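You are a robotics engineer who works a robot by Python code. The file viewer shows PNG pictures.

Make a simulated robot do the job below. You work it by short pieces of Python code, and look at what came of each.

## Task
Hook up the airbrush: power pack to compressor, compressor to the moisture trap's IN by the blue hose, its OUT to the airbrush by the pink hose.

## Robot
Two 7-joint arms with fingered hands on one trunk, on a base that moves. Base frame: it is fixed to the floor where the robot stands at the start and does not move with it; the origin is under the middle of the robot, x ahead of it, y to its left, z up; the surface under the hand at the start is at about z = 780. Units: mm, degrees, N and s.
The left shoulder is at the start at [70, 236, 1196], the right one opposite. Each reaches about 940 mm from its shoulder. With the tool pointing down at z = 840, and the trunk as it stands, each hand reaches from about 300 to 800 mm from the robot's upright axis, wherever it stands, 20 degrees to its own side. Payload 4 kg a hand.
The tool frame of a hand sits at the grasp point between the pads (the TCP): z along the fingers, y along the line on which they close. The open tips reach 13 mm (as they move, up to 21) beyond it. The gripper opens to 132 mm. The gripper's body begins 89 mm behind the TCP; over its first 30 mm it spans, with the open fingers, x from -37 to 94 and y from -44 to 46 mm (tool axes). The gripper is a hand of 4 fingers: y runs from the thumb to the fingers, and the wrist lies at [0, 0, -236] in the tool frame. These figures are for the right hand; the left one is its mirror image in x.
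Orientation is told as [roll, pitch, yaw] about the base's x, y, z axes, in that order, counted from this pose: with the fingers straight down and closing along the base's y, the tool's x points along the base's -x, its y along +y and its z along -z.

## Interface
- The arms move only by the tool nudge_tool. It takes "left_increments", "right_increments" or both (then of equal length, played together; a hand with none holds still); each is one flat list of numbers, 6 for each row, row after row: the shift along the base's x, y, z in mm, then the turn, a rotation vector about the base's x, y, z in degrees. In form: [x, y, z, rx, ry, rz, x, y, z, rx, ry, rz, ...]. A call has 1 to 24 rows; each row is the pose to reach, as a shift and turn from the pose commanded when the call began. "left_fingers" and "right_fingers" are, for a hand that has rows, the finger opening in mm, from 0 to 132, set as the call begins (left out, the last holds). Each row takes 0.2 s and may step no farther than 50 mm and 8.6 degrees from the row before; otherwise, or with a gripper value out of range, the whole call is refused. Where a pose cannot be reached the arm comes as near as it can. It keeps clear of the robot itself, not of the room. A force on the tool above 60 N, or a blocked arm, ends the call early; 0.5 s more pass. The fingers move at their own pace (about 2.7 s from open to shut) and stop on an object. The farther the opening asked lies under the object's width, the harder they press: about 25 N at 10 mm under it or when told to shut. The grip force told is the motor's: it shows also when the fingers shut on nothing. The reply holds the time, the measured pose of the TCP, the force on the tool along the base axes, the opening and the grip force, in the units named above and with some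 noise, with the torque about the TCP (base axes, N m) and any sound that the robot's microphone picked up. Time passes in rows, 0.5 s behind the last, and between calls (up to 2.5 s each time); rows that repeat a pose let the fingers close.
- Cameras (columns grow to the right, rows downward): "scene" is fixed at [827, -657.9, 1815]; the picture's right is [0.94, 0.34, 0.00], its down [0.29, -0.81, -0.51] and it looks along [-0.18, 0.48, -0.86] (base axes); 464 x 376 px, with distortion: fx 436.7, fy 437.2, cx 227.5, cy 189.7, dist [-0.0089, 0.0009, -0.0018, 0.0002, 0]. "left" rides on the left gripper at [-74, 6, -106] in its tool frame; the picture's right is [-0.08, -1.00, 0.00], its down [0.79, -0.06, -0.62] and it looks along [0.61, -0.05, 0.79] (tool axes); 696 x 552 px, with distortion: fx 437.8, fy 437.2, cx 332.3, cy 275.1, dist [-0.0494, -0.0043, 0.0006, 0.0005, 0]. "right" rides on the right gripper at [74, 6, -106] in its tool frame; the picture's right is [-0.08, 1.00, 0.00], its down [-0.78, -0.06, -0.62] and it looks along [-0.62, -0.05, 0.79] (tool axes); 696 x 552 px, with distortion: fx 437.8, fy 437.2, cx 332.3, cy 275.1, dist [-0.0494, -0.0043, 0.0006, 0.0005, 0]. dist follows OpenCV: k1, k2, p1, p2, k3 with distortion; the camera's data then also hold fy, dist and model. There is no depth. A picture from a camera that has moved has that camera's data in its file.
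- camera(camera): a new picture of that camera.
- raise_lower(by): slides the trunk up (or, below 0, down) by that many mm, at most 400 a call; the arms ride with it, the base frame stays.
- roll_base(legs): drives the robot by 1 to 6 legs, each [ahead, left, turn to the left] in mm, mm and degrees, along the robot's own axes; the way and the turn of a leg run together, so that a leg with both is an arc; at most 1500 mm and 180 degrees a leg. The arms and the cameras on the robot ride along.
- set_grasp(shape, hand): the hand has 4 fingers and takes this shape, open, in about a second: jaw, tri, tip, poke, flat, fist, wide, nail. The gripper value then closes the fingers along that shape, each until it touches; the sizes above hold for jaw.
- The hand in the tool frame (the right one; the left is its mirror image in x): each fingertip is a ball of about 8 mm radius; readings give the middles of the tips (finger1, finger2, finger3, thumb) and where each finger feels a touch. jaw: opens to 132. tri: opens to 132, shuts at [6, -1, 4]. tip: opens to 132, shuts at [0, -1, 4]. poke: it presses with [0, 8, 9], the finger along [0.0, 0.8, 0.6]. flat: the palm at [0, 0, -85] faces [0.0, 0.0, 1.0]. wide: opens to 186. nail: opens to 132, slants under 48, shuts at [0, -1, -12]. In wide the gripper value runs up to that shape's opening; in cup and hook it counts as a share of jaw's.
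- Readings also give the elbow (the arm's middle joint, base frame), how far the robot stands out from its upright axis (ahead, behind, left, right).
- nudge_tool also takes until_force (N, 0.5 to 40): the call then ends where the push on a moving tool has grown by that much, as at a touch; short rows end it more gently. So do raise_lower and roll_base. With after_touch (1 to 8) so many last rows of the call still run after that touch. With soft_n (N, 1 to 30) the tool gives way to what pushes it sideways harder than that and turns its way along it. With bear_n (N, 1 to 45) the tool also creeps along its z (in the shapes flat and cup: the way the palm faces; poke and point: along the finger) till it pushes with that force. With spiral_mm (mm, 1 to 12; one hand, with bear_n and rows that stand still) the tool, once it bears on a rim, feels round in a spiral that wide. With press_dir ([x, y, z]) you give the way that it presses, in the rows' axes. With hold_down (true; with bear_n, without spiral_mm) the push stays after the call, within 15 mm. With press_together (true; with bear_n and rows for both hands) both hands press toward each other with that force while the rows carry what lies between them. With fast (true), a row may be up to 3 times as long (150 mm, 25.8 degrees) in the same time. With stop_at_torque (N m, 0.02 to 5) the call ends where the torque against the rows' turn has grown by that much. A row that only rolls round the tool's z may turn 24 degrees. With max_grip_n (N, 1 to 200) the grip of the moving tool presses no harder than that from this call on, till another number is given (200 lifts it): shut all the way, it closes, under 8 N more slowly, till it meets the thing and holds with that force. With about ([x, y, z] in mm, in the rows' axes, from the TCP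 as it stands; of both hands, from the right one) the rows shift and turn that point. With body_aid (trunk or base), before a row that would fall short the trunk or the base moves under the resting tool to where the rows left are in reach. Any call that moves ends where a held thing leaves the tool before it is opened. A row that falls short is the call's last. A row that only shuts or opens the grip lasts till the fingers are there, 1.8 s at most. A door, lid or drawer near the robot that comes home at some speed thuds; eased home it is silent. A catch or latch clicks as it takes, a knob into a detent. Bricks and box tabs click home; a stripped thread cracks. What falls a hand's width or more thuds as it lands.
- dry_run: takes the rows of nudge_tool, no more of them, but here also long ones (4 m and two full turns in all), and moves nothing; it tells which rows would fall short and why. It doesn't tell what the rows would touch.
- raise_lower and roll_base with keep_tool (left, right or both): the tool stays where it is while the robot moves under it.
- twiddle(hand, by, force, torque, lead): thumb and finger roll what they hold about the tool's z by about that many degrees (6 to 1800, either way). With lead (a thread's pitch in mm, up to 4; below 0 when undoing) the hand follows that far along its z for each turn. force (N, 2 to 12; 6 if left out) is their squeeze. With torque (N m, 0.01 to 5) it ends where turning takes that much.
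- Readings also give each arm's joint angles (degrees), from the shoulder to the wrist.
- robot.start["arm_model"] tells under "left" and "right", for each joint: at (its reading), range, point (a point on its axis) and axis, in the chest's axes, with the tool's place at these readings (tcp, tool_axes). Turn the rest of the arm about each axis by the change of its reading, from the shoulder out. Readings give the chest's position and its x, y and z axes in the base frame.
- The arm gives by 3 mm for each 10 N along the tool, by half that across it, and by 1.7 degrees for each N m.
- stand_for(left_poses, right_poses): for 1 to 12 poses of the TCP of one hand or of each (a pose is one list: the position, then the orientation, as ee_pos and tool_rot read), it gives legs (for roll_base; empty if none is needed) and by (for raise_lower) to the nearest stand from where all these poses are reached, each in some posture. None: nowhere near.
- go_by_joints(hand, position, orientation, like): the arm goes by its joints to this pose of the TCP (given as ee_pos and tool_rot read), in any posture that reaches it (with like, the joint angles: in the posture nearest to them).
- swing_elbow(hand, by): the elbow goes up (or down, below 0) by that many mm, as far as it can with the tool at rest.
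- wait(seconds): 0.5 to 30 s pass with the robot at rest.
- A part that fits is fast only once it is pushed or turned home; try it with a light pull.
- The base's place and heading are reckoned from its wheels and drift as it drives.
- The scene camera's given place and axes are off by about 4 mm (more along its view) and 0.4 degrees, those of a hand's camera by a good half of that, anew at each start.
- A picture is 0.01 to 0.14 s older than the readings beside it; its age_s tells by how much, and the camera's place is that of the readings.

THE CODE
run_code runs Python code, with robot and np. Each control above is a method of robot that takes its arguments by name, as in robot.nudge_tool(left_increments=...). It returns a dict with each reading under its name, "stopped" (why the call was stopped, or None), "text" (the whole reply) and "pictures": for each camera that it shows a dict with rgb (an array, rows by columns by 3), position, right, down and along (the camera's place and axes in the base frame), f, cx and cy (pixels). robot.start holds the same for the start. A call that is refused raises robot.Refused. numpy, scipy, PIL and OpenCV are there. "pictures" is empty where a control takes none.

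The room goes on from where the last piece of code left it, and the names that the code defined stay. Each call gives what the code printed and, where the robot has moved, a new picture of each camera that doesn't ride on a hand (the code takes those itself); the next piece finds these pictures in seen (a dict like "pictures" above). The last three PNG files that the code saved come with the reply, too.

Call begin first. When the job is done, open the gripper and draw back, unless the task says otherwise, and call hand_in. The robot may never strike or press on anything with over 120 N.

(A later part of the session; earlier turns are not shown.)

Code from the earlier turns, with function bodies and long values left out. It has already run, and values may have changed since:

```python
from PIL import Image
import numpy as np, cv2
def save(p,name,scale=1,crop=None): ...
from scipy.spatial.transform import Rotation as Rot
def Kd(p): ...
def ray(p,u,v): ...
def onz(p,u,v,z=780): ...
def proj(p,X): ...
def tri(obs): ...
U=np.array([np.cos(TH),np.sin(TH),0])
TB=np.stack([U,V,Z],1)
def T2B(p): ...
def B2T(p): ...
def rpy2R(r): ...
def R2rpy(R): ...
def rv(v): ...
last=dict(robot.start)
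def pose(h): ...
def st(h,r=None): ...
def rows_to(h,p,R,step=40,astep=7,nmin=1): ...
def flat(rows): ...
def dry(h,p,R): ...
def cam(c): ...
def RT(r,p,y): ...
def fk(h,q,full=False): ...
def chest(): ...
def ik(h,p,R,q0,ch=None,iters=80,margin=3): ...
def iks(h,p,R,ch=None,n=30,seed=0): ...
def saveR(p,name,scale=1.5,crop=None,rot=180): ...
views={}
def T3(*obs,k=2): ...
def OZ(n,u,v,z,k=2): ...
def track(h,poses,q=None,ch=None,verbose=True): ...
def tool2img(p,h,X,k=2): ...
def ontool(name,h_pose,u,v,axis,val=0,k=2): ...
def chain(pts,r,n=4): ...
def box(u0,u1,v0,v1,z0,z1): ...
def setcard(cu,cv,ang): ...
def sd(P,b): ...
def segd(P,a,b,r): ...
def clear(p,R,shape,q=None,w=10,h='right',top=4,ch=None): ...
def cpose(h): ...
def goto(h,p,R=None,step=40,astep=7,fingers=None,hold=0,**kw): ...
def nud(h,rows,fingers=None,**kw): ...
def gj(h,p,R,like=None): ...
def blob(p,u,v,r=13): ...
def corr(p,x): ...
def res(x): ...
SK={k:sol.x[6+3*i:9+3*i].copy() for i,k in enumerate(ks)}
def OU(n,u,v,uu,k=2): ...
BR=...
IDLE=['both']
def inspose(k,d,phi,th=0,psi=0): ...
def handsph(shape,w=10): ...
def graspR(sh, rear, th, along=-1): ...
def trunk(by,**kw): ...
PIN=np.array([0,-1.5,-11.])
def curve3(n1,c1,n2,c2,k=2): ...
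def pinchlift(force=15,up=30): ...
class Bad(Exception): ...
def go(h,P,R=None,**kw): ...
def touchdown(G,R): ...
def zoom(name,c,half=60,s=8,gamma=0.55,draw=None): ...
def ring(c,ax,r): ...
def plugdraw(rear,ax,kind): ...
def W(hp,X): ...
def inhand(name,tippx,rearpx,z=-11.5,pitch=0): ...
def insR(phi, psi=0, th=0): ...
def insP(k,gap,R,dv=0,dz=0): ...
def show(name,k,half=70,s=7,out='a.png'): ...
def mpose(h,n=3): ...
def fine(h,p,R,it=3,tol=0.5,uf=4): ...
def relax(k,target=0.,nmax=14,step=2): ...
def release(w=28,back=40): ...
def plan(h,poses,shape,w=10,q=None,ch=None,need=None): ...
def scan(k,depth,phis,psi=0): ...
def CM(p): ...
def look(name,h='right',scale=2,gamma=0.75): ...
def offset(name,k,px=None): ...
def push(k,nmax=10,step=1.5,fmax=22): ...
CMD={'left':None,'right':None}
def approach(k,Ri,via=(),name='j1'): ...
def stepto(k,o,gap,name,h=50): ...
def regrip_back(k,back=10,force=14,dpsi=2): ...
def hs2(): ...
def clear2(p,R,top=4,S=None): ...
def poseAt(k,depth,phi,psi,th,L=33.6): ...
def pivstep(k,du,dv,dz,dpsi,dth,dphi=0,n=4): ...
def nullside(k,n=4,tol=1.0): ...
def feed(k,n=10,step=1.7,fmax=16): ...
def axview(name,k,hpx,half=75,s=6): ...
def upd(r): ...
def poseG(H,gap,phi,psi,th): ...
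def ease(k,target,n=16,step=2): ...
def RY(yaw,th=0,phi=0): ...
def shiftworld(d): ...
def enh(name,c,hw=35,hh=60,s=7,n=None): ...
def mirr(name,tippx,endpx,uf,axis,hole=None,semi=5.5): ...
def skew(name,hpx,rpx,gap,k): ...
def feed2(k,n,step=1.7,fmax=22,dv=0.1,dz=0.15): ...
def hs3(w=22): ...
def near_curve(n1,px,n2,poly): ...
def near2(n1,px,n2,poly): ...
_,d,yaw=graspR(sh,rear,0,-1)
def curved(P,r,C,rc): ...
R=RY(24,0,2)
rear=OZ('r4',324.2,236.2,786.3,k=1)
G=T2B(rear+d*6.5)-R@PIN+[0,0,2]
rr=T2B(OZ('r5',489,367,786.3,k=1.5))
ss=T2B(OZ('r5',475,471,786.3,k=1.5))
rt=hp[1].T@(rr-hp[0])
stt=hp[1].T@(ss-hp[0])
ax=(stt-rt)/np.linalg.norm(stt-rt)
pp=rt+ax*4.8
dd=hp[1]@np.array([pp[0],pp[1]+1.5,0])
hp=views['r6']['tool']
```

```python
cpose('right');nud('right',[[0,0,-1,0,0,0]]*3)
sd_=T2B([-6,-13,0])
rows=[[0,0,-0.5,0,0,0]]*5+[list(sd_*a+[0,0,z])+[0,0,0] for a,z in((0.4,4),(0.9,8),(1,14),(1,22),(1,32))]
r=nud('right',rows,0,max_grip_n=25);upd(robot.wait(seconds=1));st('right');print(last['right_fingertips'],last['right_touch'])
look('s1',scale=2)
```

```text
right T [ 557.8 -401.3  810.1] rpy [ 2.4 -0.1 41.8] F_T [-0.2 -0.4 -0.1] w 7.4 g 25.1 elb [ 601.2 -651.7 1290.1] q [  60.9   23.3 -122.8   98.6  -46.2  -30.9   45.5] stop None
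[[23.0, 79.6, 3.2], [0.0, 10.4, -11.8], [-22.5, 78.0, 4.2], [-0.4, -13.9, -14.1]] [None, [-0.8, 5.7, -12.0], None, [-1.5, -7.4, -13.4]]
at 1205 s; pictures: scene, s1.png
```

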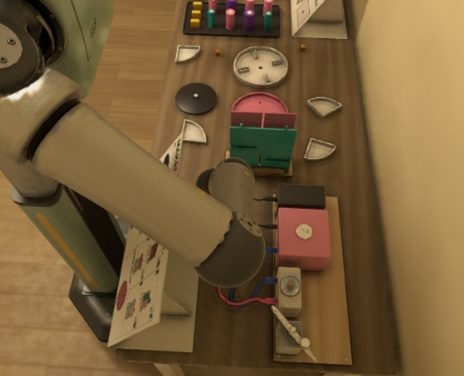

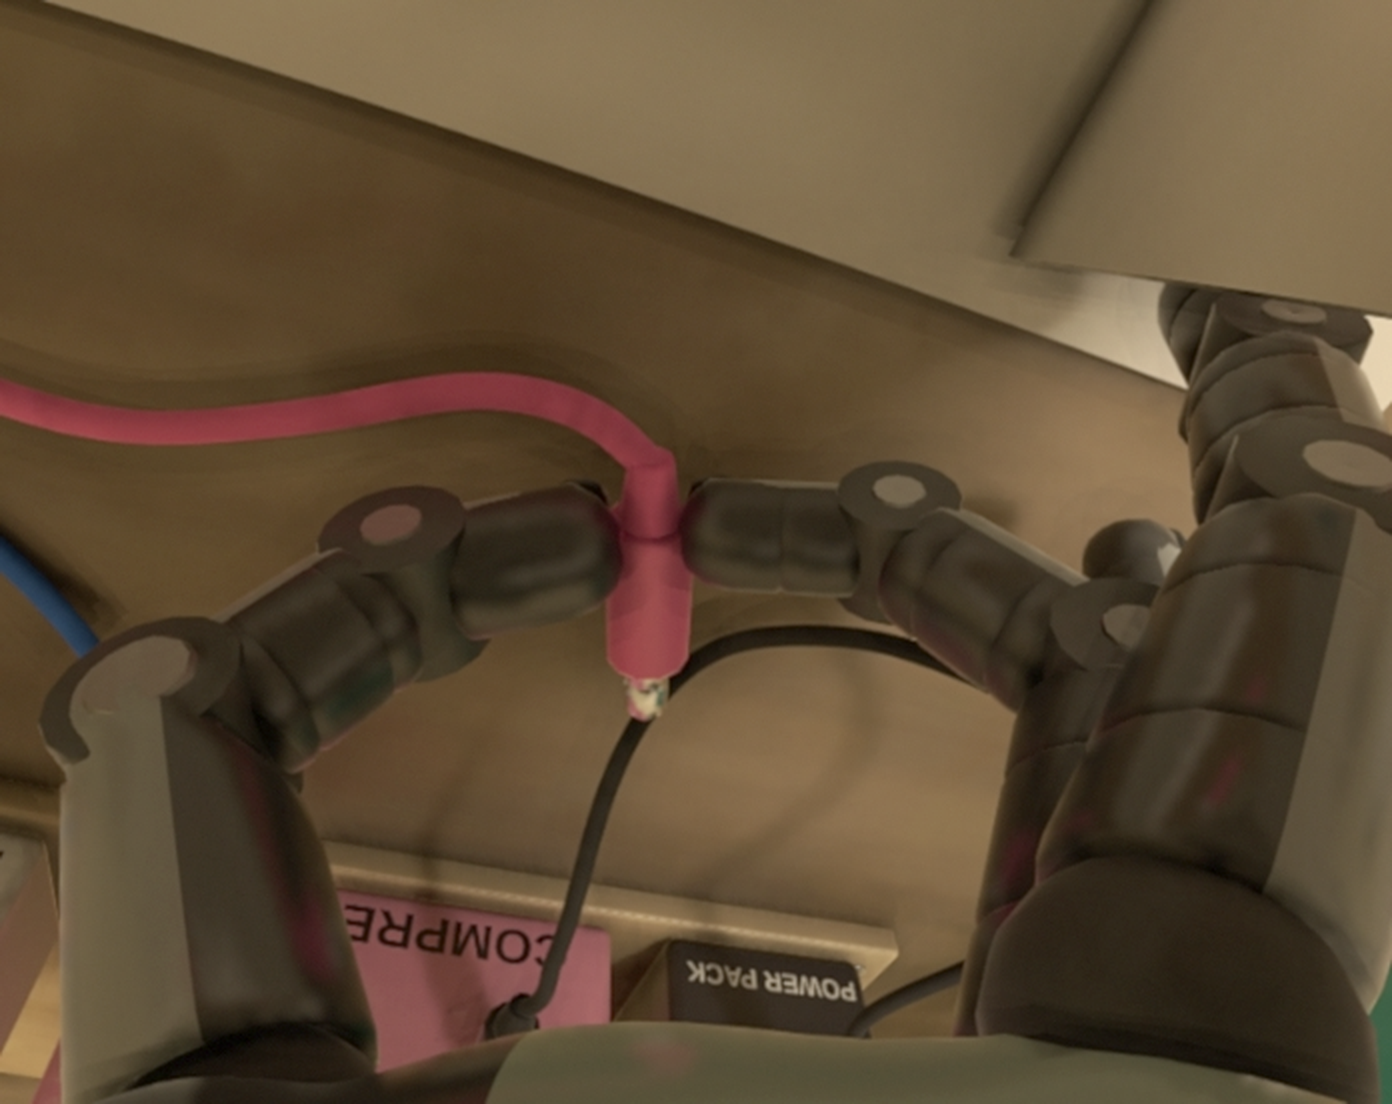

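```python
TIP,AX=inhand('s1',(322.3,356),(325,259.5),z=-11.3,pitch=1.5)
IDLE[0]='crept';S=hs2();S['f-23'][:4,:3]+=np.array([[0,-6,2],[0,-4,1.3],[0,-2,.7],[0,0,0]])
for th in (0,5):
  for phi in (55,60,65,70,75):
    R=insR(phi,0,th);print(th,phi,clear2(insP('bAIR',-7,R),R,S=S,top=3))
ps=[(T2B([580,-405,845]),RY(18,0,2)),(T2B([615,-440,915]),RY(8,0,5)),(T2B([620,-530,975]),RY(4,0,12)),(T2B([618,-625,950]),RY(4,0,30)),(T2B([615,-665,890]),RY(4,0,48)),(T2B([615,-660,850]),insR(60,0,3))]
plan('right',ps,'nail',need=10)
```

```text
rear [  5.9  -0.3 -11.3] tip [-34.4  -4.6 -10.4] len 40.57945818088533 yaw 6.1546142908811525
0 55 [(-8.9, 'f-23', 'br0'), (11.3, 'th', 'abase'), (15.3, 'th', 'table')]
0 60 [(-5.1, 'f-23', 'br0'), (10.5, 'th', 'table'), (11.0, 'th', 'abase')]
0 65 [(-2.3, 'f-23', 'br0'), (6.0, 'th', 'table'), (10.8, 'th', 'abase')]
0 70 [(1.4, 'f-23', 'br0'), (1.8, 'th', 'table'), (9.7, 'th', 'board')]
0 75 [(-2.2, 'th', 'table'), (5.5, 'f-23', 'br0'), (8.9, 'th', 'board')]
5 55 [(-10.0, 'f-23', 'br0'), (11.5, 'th', 'abase'), (13.7, 'th', 'table')]
5 60 [(-5.7, 'f-23', 'br0'), (9.2, 'th', 'table'), (11.5, 'th', 'abase')]
5 65 [(-2.4, 'f-23', 'br0'), (4.9, 'th', 'table'), (11.5, 'th', 'abase')]
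5 70 [(0.8, 'f-23', 'br0'), (0.8, 'th', 'table'), (11.1, 'th', 'board')]
5 75 [(-2.9, 'th', 'table'), (4.6, 'f-23', 'br0'), (10.6, 'th', 'board')]
[ 580. -405.  845.] e0 [  64.   25. -119.  102.  -52.  -29.   53.] [(42, 'cam', 'card'), (52, 'f23', 'rib1'), (67, 'fore', 'card')]
[ 615. -440.  915.] e0 [  71.   37. -115.  111.  -56.  -23.   60.] [(38, 'cam', 'card'), (86, 'f-23', 'comp'), (89, 'f-23', 'brush')]
[ 620. -530.  975.] e0 [  78.   60. -114.  119.  -53.  -13.   49.] [(59, 'cam', 'card'), (105, 'f23', 'card'), (108, 'body', 'card')]
[ 618. -625.  950.] e0 [  73.   74. -116.  102.  -39.   15.   21.] [(46, 'cam', 'card'), (92, 'th', 'brush'), (97, 'f0', 'brush')]
[ 615. -665.  890.] e0 [  59.   65. -118.   73.  -22.   49.   13.] [(72, 'f-23', 'brush'), (84, 'f0', 'brush'), (87, 'th', 'abase')]
[ 615. -660.  850.] e0 [  38.   57. -106.   54.   -1.   65.   19.] [(61, 'f-23', 'brush'), (82, 'f0', 'brush'), (85, 'th', 'abase')]
at 1205 s; pictures: none, as the robot has not moved
```

```python
print('wall',OZ('b1',560,465,0),OZ('b1',1005,432,0))
q=np.array(last['right_joint angles'])
for p_,R_ in ps+[(insP('bAIR',30,insR(70,0,2)),insR(70,0,2)),(insP('bAIR',-7,insR(70,0,2)),insR(70,0,2))]:
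    q,e=ik('right',p_,R_,q,None);c,C=chest();pts=(fk('right',q,True)[2]@C.T+c)@TB;print(round(e),np.round(q),'elbow',pts[3],'wrist',pts[5])
rows=[];p0,R0=cpose('right')
for p_,R_ in ps+[(insP('bAIR',30,insR(70,0,2)),insR(70,0,2)),(insP('bAIR',-7,insR(70,0,2)),insR(70,0,2))]:rows+=list(p_-p0)+list(Rot.from_matrix(R_@R0.T).as_rotvec(degrees=True))
print(robot.dry_run(right_increments=[float(x) for x in rows])['text'])
```

```text
wall [  393.7 -1247.1     0. ] [  989.2 -1236.9     0. ]
0 [  64.   25. -119.  102.  -52.  -29.   53.] elbow [ 605.2 -659.5 1308.4] wrist [ 582.6 -412.9 1081.2]
0 [  71.   37. -115.  111.  -56.  -23.   60.] elbow [ 595.5 -718.8 1358.3] wrist [ 617.9 -460.5 1150.5]
0 [  78.   60. -114.  119.  -53.  -13.   49.] elbow [ 512.7 -819.5 1411.9] wrist [ 623.5 -579.1 1206.1]
0 [  73.   74. -116.  102.  -39.   15.   21.] elbow [ 431.5 -860.8 1416. ] wrist [ 626.2 -742.7 1154.8]
0 [  59.   65. -118.   73.  -22.   49.   13.] elbow [ 459.6 -836.6 1361.7] wrist [ 627.2 -840.2 1048.1]
0 [  38.   57. -106.   54.   -1.   65.   19.] elbow [ 443.9 -808.8 1288.5] wrist [ 597.4 -864.2  967.5]
17 [ 31.  36. -97.  17.   0.  90.  21.] elbow [ 469.3 -713.1 1204.5] wrist [ 629.8 -861.1  918.1]
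24 [ 34.  39. -99.  25.   0.  84.  24.] elbow [ 477.7 -730.8 1223.1] wrist [ 653.9 -851.6  933.2]
right hand would fall short: row 7, 8 (row 7: the arm is stretched; short by 4.0 mm and 1.0 degrees; the last pose is in reach with the trunk moved by -150.0 mm; with body_aid the robot looks for a place from which the rows are in reach)
right fingertips at the last pose, as now bent (base frame): [[808.0, -389.0, 900.0], [847.0, -417.0, 844.0], [852.0, -376.0, 905.0], [853.0, -426.0, 822.0]]
at 1205 s; pictures: scene
```

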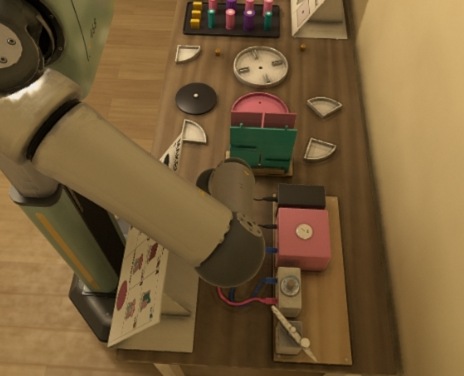

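```python
for p_,R_ in ps[:5]:go('right',B2T(p_),R_,step=10,astep=4)
st('right');look('s2',scale=1.5)
c,C=chest();ch2=(c-[0,0,120],C)
Ri=insR(70,0,2)
q=plan('right',[ps[4],ps[5],(insP('bAIR',30,Ri),Ri),(insP('bAIR',-7,Ri),Ri)],'nail',ch=ch2)
look('l1','left',scale=1)
```

```text
right T [ 615.  -665.3  890.8] rpy [48.   0.1 21.3] F_T [-0.9 -0.1  0. ] w 7.3 g 24.9 elb [ 456.  -840.8 1359.7] q [  58.    65.4 -116.5   74.   -23.6   48.1   12.6] stop None
[ 615. -665.  890.] e0 [  77.   79. -118.   92.  -41.   44.   11.] [(72, 'f-23', 'brush'), (84, 'f0', 'brush'), (87, 'th', 'abase')]
[ 615. -660.  850.] e0 [  60.   75. -117.   82.  -12.   57.   16.] [(61, 'f-23', 'brush'), (82, 'f0', 'brush'), (85, 'th', 'abase')]
[ 648.5 -643.5  830. ] e0 [  48.   64. -109.   65.    2.   71.   27.] [(24, 'f-23', 'brush'), (45, 'f-23', 'abase'), (49, 'th', 'board')]
[ 685.5 -643.5  830. ] e0 [  49.   59. -107.   58.    1.   74.   29.] [(3, 'f-23', 'brush'), (13, 'th', 'board'), (14, 'th', 'abase')]
at 1218 s; pictures: scene, s2.png, l1.png
```

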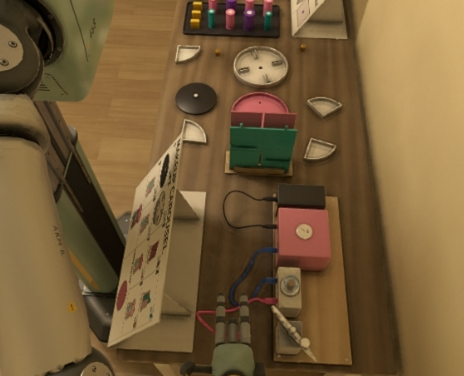

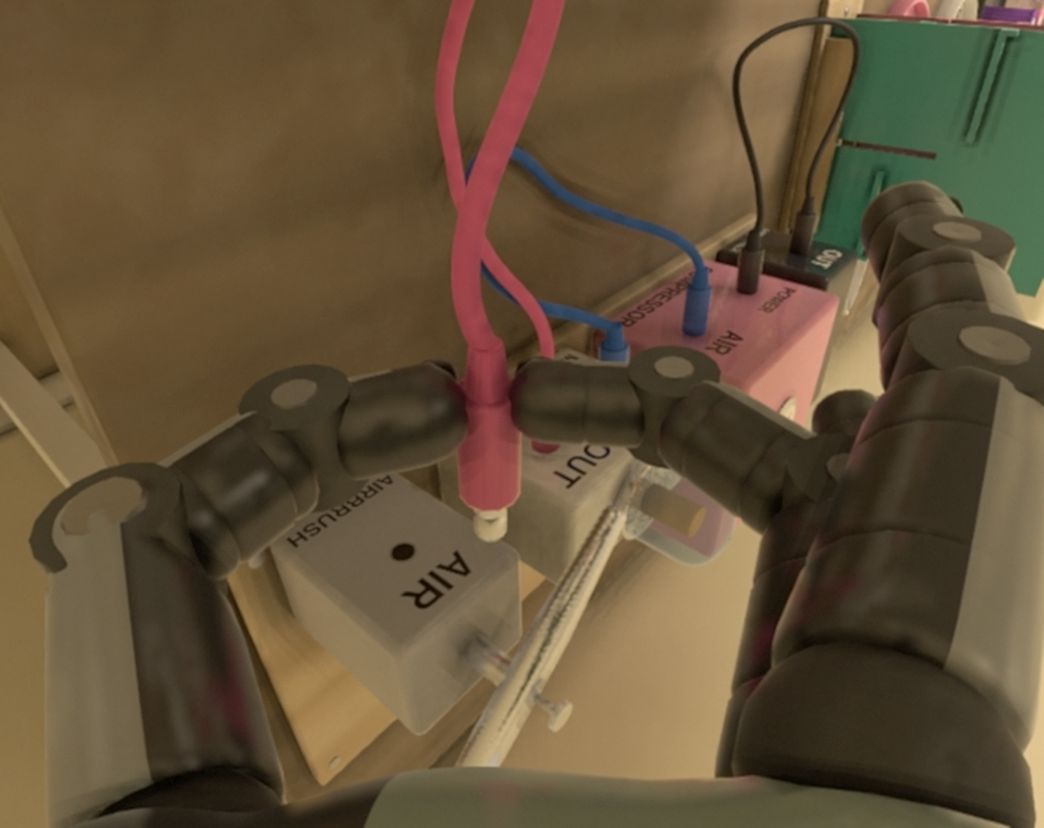

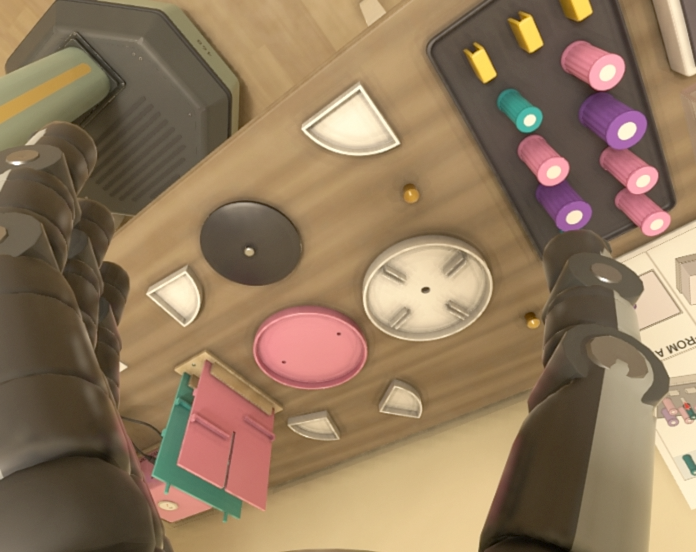

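```python
r=upd(robot.raise_lower(by=-120,keep_tool='right'));CMD['right']=None;CMD['left']=None;print(r['stopped'],B2T(last['chest position']));st('right')
go('right',B2T(ps[5][0]),ps[5][1],step=8,astep=3)
go('right',B2T(insP('bAIR',36,Ri))+[0,0,8],insR(66,0,2),step=6,astep=3,until_force=3,hold=2);st('right')
look('s3',scale=2)
```

```text
None [ 252.5 -301.8 1341.5]
right T [ 614.3 -664.7  889.1] rpy [48.1  0.1 21.1] F_T [ 0.2  0.3 -0.1] w 7.3 g 25.0 elb [ 402.1 -873.5 1306.8] q [  78.2   79.9 -119.    93.   -41.1   43.5   11.4] stop None
right T [ 643.8 -641.9  839.5] rpy [65.7 -7.2 17. ] F_T [-0.4  0.2  0.9] w 7.4 g 24.9 elb [ 437.9 -849.4 1242.3] q [  53.7   68.5 -111.9   73.8   -6.6   64.1   21.2] stop None
at 1226 s; pictures: scene, s3.png
```

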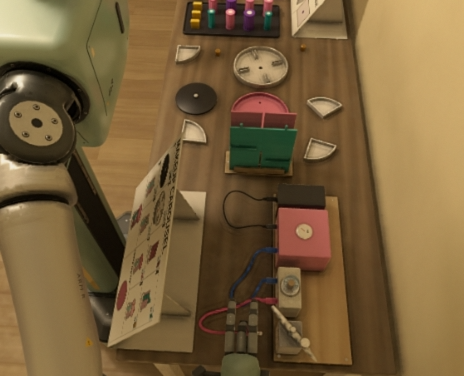

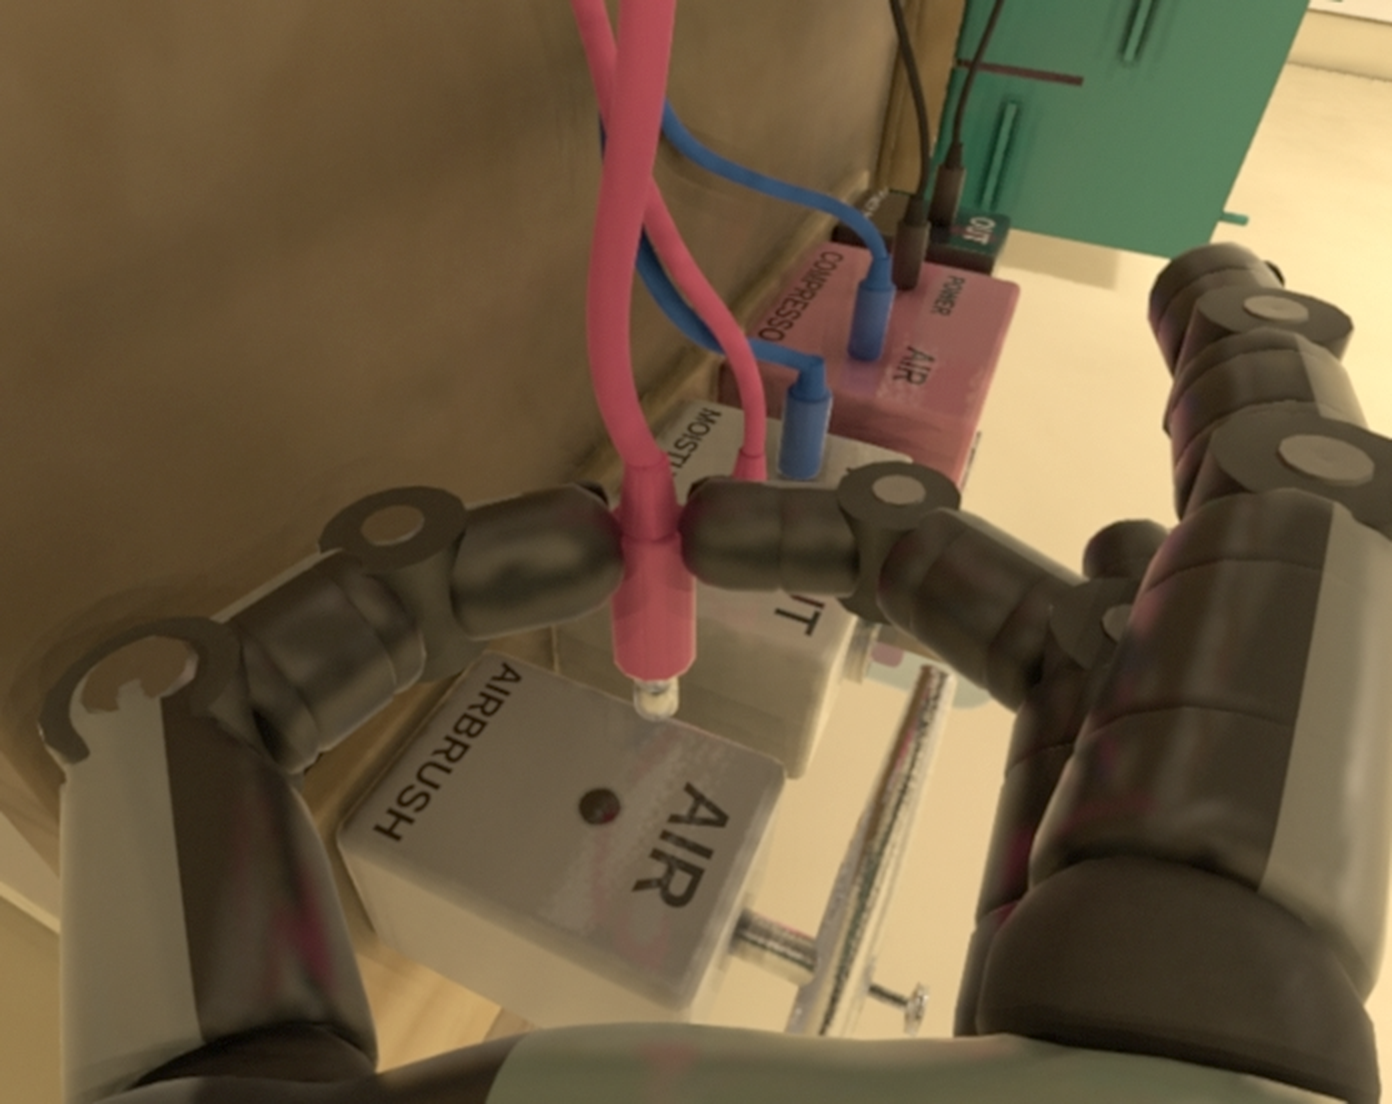

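```python
def TT(*obs):
    X,e=tri([(views[n],(u+.5)/k-.5,(v+.5)/k-.5) for n,u,v,k in obs]);return B2T(X),e
print('hole',TT(('s2',402.5,551.5,1.5),('s3',599.5,806,2)),TT(('r1',284,583,1.5),('s2',402.5,551.5,1.5),('s3',599.5,806,2)),OU('s3',599.5,806,712.3))
print('tail',TT(('r1',529,603,1.5),('s3',936,672,2)),TT(('o5',538,333,1.5),('r1',529,603,1.5),('s3',936,672,2)))
print('post',TT(('s2',514,676,1.5),('s3',842,968,2)));print(BR[0])
TIP,AX=inhand('s3',(328,356),(324.7,259.8),z=-11.3,pitch=1)
for th in (0,4):
 for psi in (0,3):
  for phi in (64,67,70,73):
    R=insR(phi,psi,th);print(th,psi,phi,clear2(insP('bAIR',-6,R),R,S=S,top=3))
```

```text
hole (array([ 710.2, -655.6,  836.2]), [0.3, 0.3]) (array([ 711.9, -654.4,  835.1]), [0.6, 0.2, 0.8]) [ 712.3 -654.8  835.6]
tail (array([ 695.8, -605.8,  887.8]), [0.7, 0.7]) (array([ 697. , -604.6,  887.4]), [0.8, 0.8, 1.1])
post (array([ 727.2, -658. ,  888.7]), [0.0, 0.0])
(array([ 697.4, -608.9,  888. ]), array([ 783.4, -708.9,  888. ]), 6)
rear [  5.8  -0.4 -11.3] tip [-34.2  -2.7 -10.7] len 40.107911547585864 yaw 3.321730336414312
0 0 64 [(-3.1, 'f-23', 'br0'), (6.5, 'th', 'table'), (13.2, 'th', 'abase')]
0 0 67 [(-1.6, 'f-23', 'br0'), (3.9, 'th', 'table'), (12.8, 'th', 'board')]
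0 0 70 [(0.4, 'f-23', 'br0'), (1.4, 'th', 'table'), (12.2, 'th', 'board')]
0 0 73 [(-1.1, 'th', 'table'), (2.5, 'f-23', 'br0'), (11.7, 'th', 'board')]
0 3 64 [(-5.0, 'f-23', 'br0'), (5.1, 'th', 'table'), (11.1, 'th', 'board')]
0 3 67 [(-2.8, 'f-23', 'br0'), (2.4, 'th', 'table'), (10.1, 'th', 'board')]
0 3 70 [(-0.3, 'f-23', 'br0'), (-0.1, 'th', 'table'), (9.4, 'th', 'board')]
0 3 73 [(-2.6, 'th', 'table'), (2.2, 'f-23', 'br0'), (9.1, 'th', 'board')]
4 0 64 [(-3.7, 'f-23', 'br0'), (5.5, 'th', 'table'), (13.6, 'th', 'abase')]
4 0 67 [(-1.5, 'f-23', 'br0'), (3.0, 'th', 'table'), (13.6, 'th', 'abase')]
4 0 70 [(0.1, 'f-23', 'br0'), (0.6, 'th', 'table'), (13.4, 'th', 'board')]
4 0 73 [(-1.7, 'th', 'table'), (2.1, 'f-23', 'br0'), (13.0, 'th', 'board')]
4 3 64 [(-5.1, 'f-23', 'br0'), (4.2, 'th', 'table'), (11.8, 'th', 'board')]
4 3 67 [(-3.2, 'f-23', 'br0'), (1.6, 'th', 'table'), (11.1, 'th', 'board')]
4 3 70 [(-1.0, 'f-23', 'br0'), (-0.8, 'th', 'table'), (10.7, 'th', 'board')]
4 3 73 [(-3.2, 'th', 'table'), (1.4, 'f-23', 'br0'), (10.4, 'th', 'board')]
at 1226 s; pictures: none, as the robot has not moved
```

```python
SK['bAIR']=np.array([712,-654.8,835.3]);Ri=insR(71,-0.5,0)
for g in (30,14,5,0,-6):print(g,clear2(insP('bAIR',g,Ri),Ri,S=S,top=3))
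go('right',B2T(insP('bAIR',28,Ri))+[0,0,2],Ri,step=3,astep=2,until_force=3)
r=goto('right',insP('bAIR',14,Ri),Ri,step=2.5,until_force=2.5,hold=2);st('right');print(last['right_touch'],last['right_fingertips'])
look('t1',scale=1.5);o=offset('t1','bAIR');show('t1','bAIR',60,6);Image.fromarray(enh('t1',(330,385))).save('e.png')
```

```text
30 [(2.8, 'th', 'table'), (20.8, 'f-23', 'br0'), (38.8, 'f-23', 'abase')]
14 [(2.8, 'th', 'table'), (8.8, 'f-23', 'br0'), (26.0, 'f-23', 'abase')]
5 [(2.8, 'th', 'table'), (4.7, 'f-23', 'br0'), (20.0, 'f-23', 'abase')]
0 [(2.8, 'th', 'table'), (3.6, 'f-23', 'br0'), (17.4, 'f-23', 'abase')]
-6 [(2.8, 'th', 'table'), (3.1, 'f-23', 'br0'), (13.6, 'th', 'board')]
right T [ 664.2 -644.   834.1] rpy [71.1 -3.5 17.5] F_T [-0.4  0.1  0.6] w 6.8 g 24.5 elb [ 464.8 -829.1 1207.7] q [  49.5   61.2 -107.6   61.1   -6.    75.    25.6] stop None
[None, [-0.5, 5.7, -12.1], None, [0.0, -7.0, -13.3]] [[22.5, 77.8, 4.4], [0.0, 10.4, -11.8], [-22.5, 78.0, 4.2], [0.6, -14.7, -12.3]]
hole px [321.3 380. ] H-SK [ 0.   1.2 -0.4] hole-tip [12.7 -1.  -2.4] axis [-0.1  0.2]
origin 268 296 tip T [-12.7   2.1   2.1]
t1 origin 295 325
at 1229 s; pictures: scene, t1.png, a.png, e.png
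```

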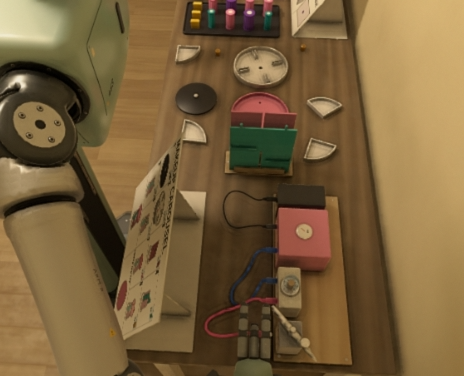

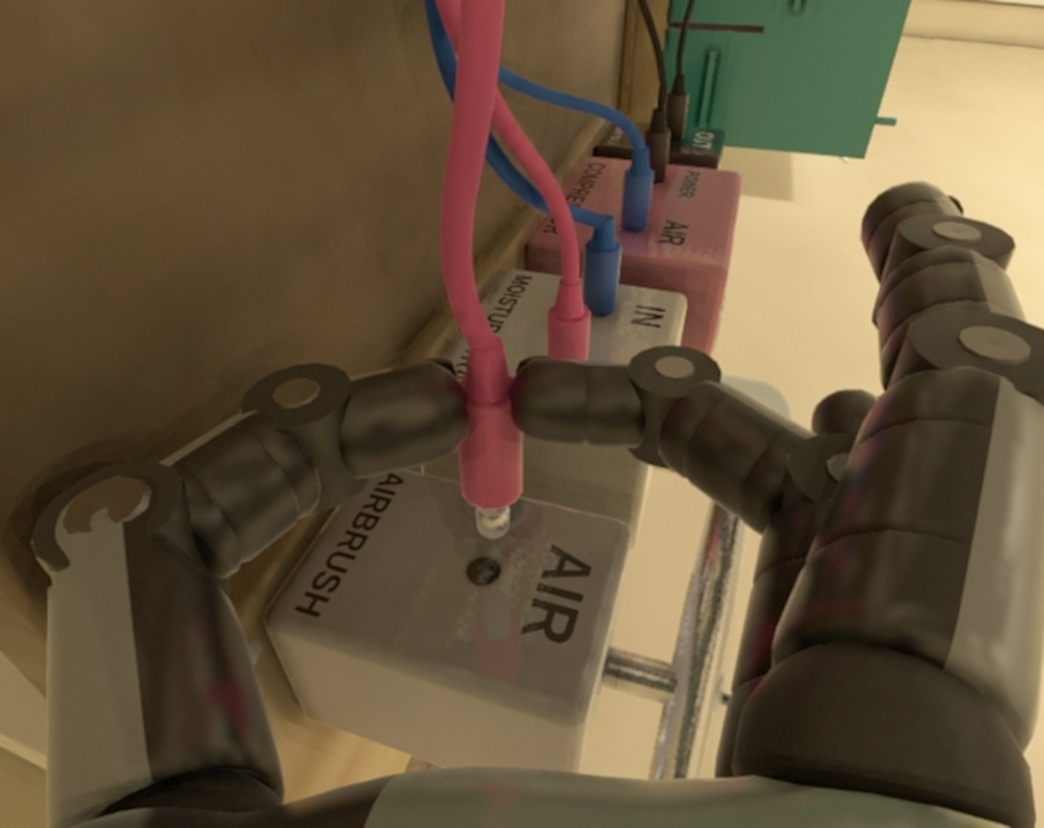

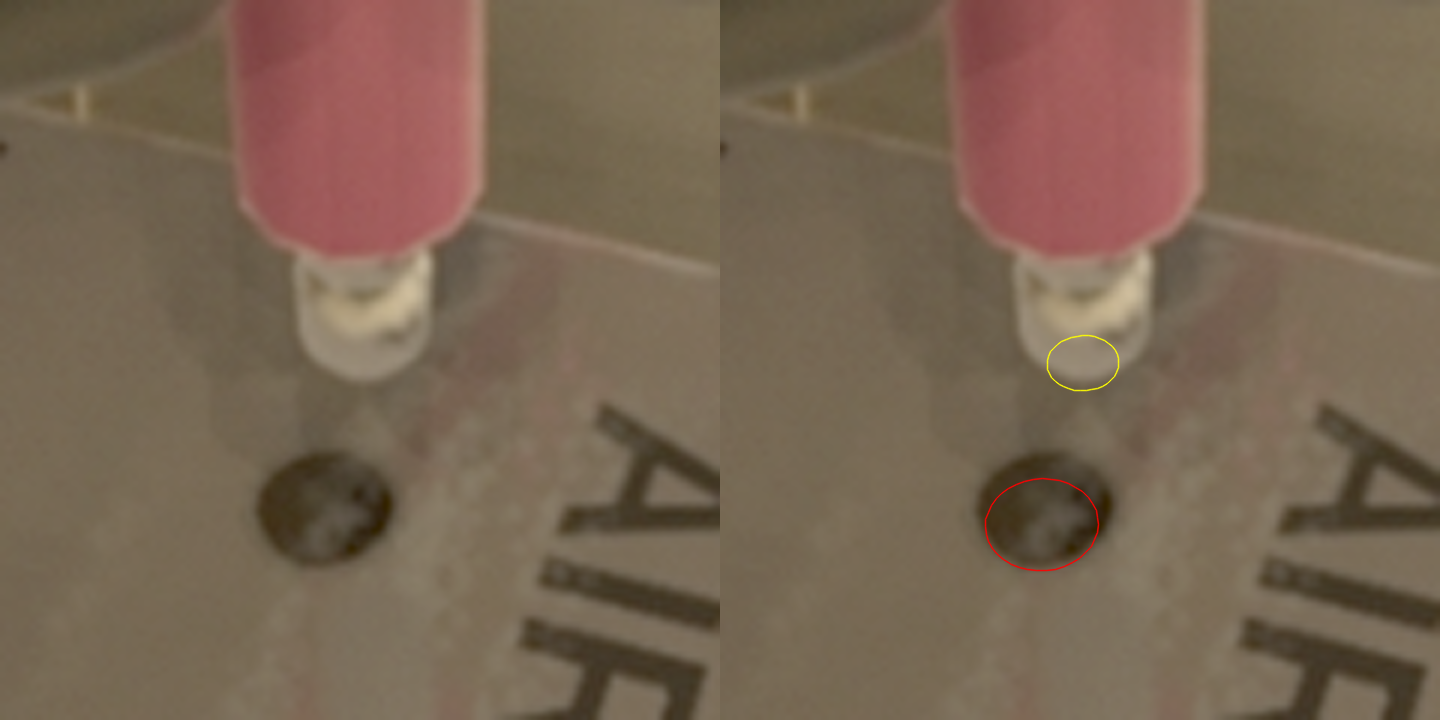

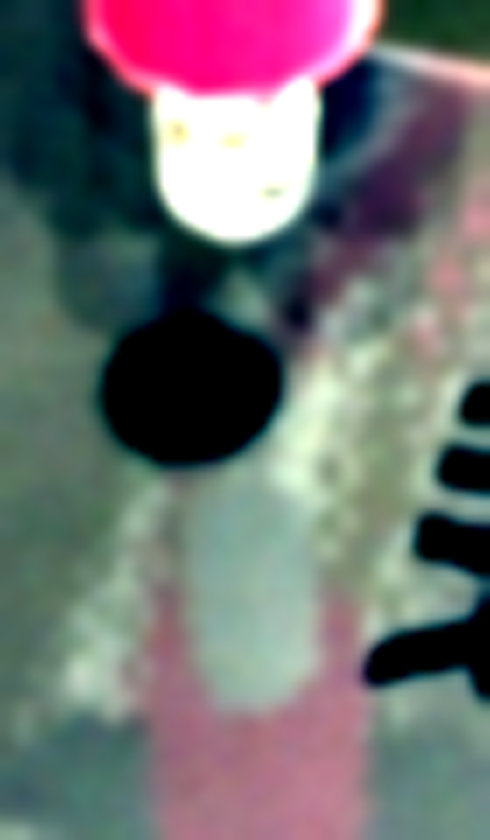

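```python
hpx=(268+326/6-.4,296+509/6-.4)
tt=mirr('t1',(328.2,355+2),(295+255/7,325+712/7),712,AX,hpx)
TIP=tt+[0.8,0,0]
o=offset('t1','bAIR',px=hpx)
o=stepto('bAIR',o,4.5,'t2');st('right');print(last['right_touch'],last['right_fingertips'],B2T(last['right_mean force']))
Image.fromarray(enh('t2',(330,375))).save('e.png')
```

```text
t1 tip tool [-34.7  -2.7 -10.7] gap 12.188010493404363 mirror px [330.2 421.3] obs (331.42857142857144, 426.7142857142857)
hole-tip [12.2 -1.1 -2.2]
hole px [321.9 380.4] H-SK [ 0.   1.1 -0.1] hole-tip [13.  -1.1 -2.2] axis [-0.1  0.2]
hole px [328.4 364.3] H-SK [ 0.   0.5 -0.7] hole-tip [ 4.8  0.2 -0. ] axis [-0.1  0.1]
origin 278 305 tip T [-4.8  0.4 -0.6]
right T [ 673.1 -644.   831. ] rpy [71.2 -3.5 17.6] F_T [ 0.3  0.5 -0.2] w 6.8 g 25.5 elb [ 469.4 -819.  1203.5] q [  49.4   59.5 -107.2   58.3   -6.1   76.3   26. ] stop None
[None, [-0.8, 6.0, -11.8], None, [-0.1, -6.9, -13.1]] [[22.5, 77.8, 4.4], [0.0, 10.4, -11.8], [-22.5, 78.0, 4.2], [0.6, -14.7, -12.3]] [-0.  -0.1 -0.9]
t2 origin 295 315
at 1231 s; pictures: scene, a.png, e.png
```

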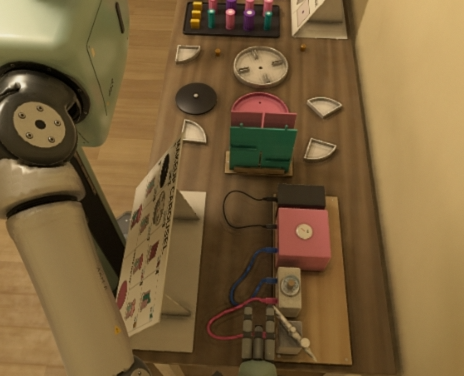

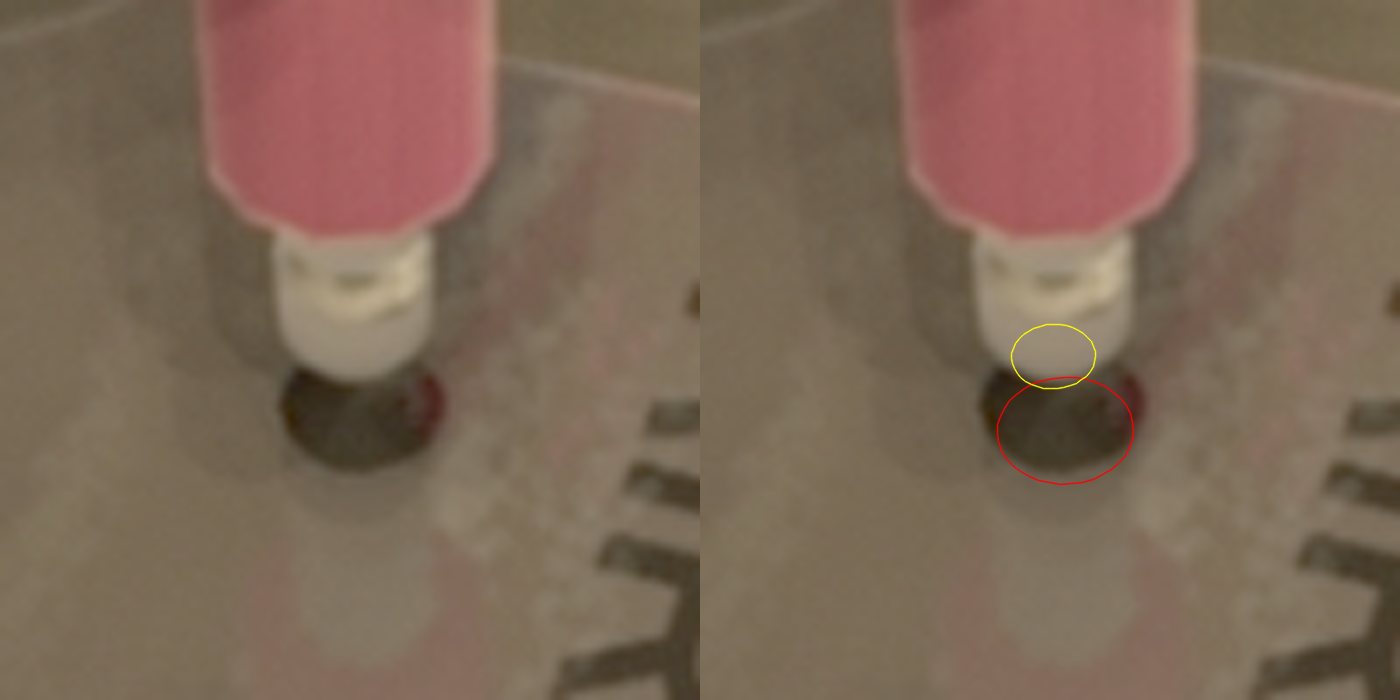

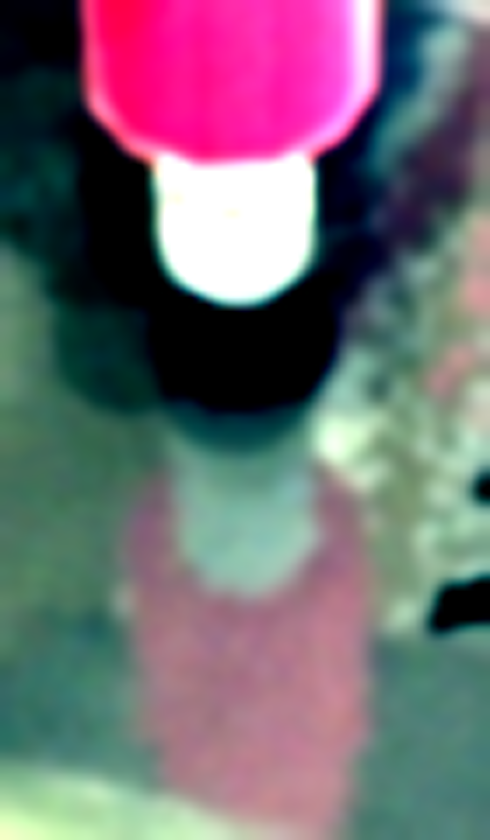

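```python
r=nud('right',[list(U*i)+[0,0,0] for i in np.arange(1,13,1.)],until_force=3.5);st('right');print(last['right_touch'],last['right_fingertips'],B2T(last['right_ft_torque'])*100)
look('t3',scale=1.5);show('t3','bAIR',50,7);print(clear2(*pose('right'),S=S))
for dep in (10,14):print(dep,clear2(insP('bAIR',-dep,Ri),Ri,S=S,top=4))
```

```text
right T [ 681.5 -645.1  831.8] rpy [71.1 -3.4 17.5] F_T [-0.6  0.1  0. ] w 6.8 g 25.2 elb [ 473.  -816.9 1200.8] q [  49.6   58.4 -106.9   56.6   -6.4   77.    26.3] stop stopped in row 11 (right hand): the force on the tool changed by as much as was asked; the commanded pose now lies on the row's line, as far along as the tool got
[None, [-0.2, 5.7, -12.1], None, [0.1, -7.2, -13.1]] [[22.5, 77.8, 4.4], [0.0, 10.4, -11.8], [-22.5, 78.0, 4.2], [0.1, -12.3, -13.3]] [3.2 0.1 3. ]
origin 278 305 tip T [ 3.9 -0.5 -0.7]
[(2.2, 'th', 'table'), (2.8, 'f-23', 'br0'), (15.7, 'th', 'board'), (15.8, 'f-23', 'abase')]
10 [(2.5, 'f-23', 'br0'), (2.8, 'th', 'table'), (9.5, 'th', 'board'), (9.7, 'th', 'abase')]
14 [(1.5, 'f-23', 'br0'), (2.8, 'th', 'table'), (5.7, 'th', 'abase'), (5.9, 'th', 'board')]
at 1234 s; pictures: scene, t3.png, a.png
```

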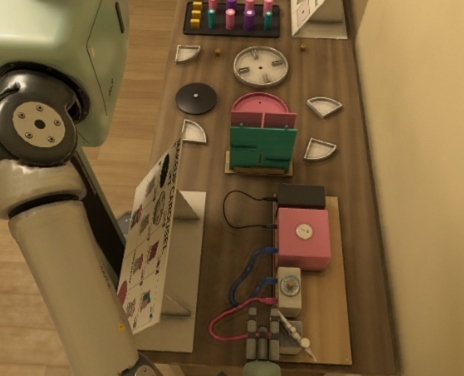

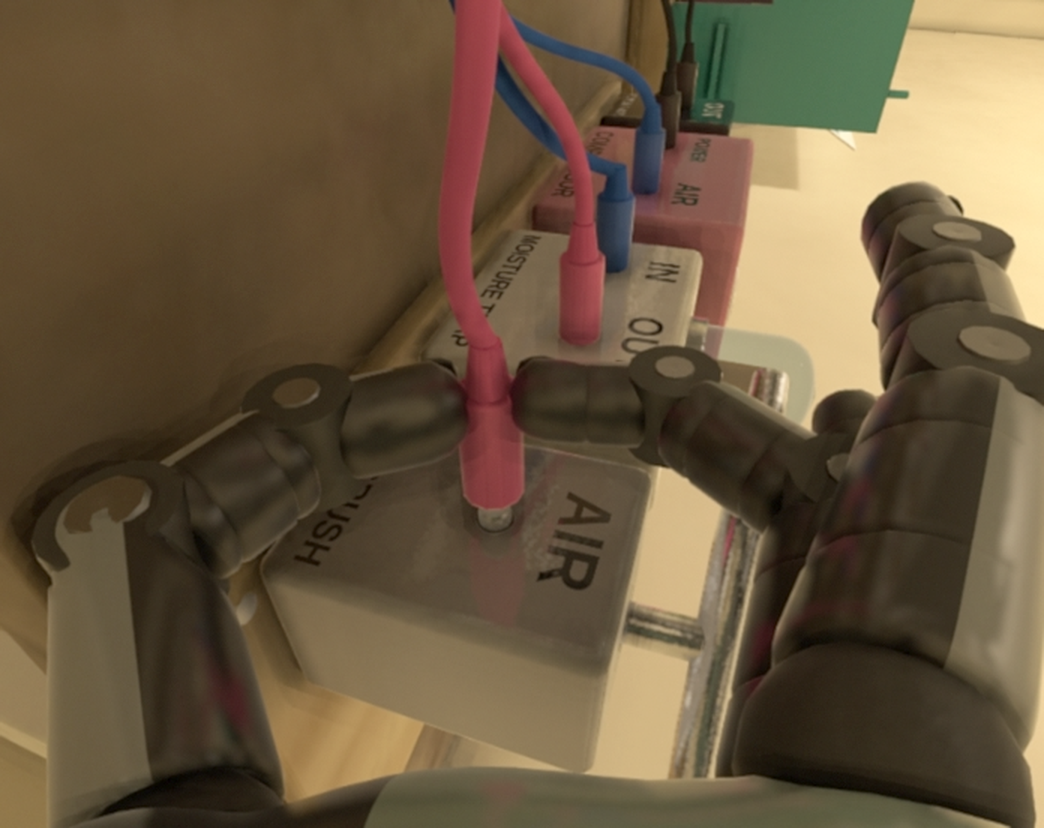

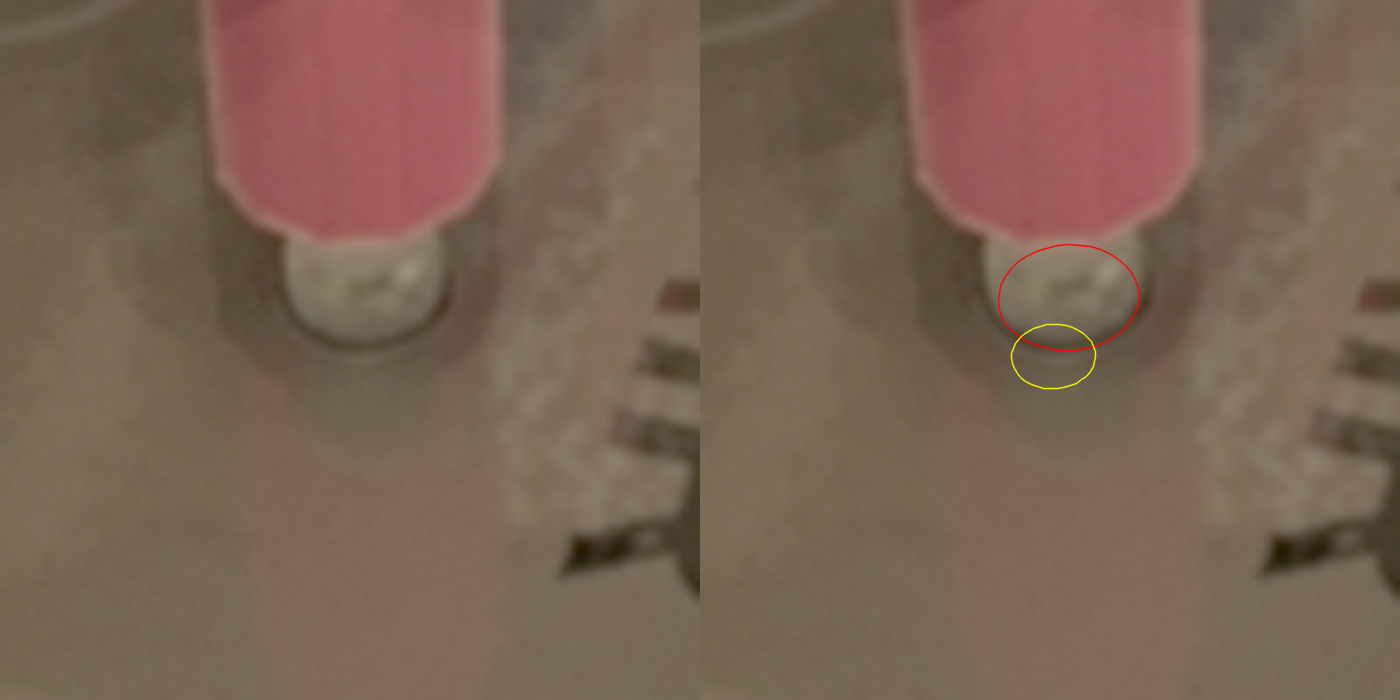

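```python
PINP=np.array([0,-1.0,-11.2]);H=T2B(SK['bAIR']+[0,0.3,-0.3])
pivstep('bAIR',1.7,0.3,0.8,0,0,n=3)
feed2('bAIR',5,1.7,11,0.1,0.25)
look('t4',scale=0);GAP=5;axview('t4','bAIR',proj(views['t4'],H)[0]);print(last['right_touch'])
```

```text
pin [ 3.  -1.  -0.4] F [-2.4 -0.6 -0.4] Tq [0.02, -0.01, -0.01] w 7.0 f3 [-22.5, 78.0, 4.2] x [0.  2.9] [(2.2, 'th', 'table'), (5.1, 'f-23', 'br0'), (15.7, 'th', 'board')]
pin [ 6.7 -0.3  0.3] F [-2.6 -0.4  0.1] Tq [0.02, 0.0, -0.06] w 7.0 f3 [-22.5, 78.0, 4.2] x [0.  2.9] [(2.9, 'th', 'table'), (3.9, 'f-23', 'br0'), (12.4, 'th', 'board')]
pin [ 7.  -0.3  0.8] F [-4.9 -1.3 -1.1] Tq [0.0, 0.04, -0.06] w 7.0 f3 [-22.5, 78.0, 4.2] x [-0.1  2.8] [(3.5, 'th', 'table'), (4.1, 'f-23', 'br0'), (12.5, 'th', 'board')]
pin [ 7.4 -0.6  0.6] F [-6.7 -0.7 -1. ] Tq [0.01, 0.01, -0.09] w 7.0 f3 [-22.5, 78.0, 4.2] x [-0.1  2.8] [(3.3, 'th', 'table'), (3.9, 'f-23', 'br0'), (12.0, 'th', 'board')]
pin [ 8.8 -1.8  1.6] F [-8.9 -1.  -1.3] Tq [0.02, 0.0, -0.13] w 7.0 f3 [-22.5, 78.0, 4.2] x [-0.1  2.7] [(4.3, 'th', 'table'), (4.6, 'f-23', 'br0'), (10.8, 'th', 'abase')]
pin [ 8.3 -0.4  0.2] F [-9.8 -1.2 -0.8] Tq [0.01, -0.01, -0.08] w 7.0 f3 [-22.5, 78.0, 4.2] x [-0.1  2.6] [(2.8, 'th', 'table'), (3.1, 'f-23', 'br0'), (11.1, 'th', 'board')]
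H-SK [ 0.   0.3 -0.3] origin [249.6 225.4]
[None, [-0.1, 6.3, -12.1], None, [0.1, -7.2, -13.0]]
at 1241 s; pictures: scene, a.png
```

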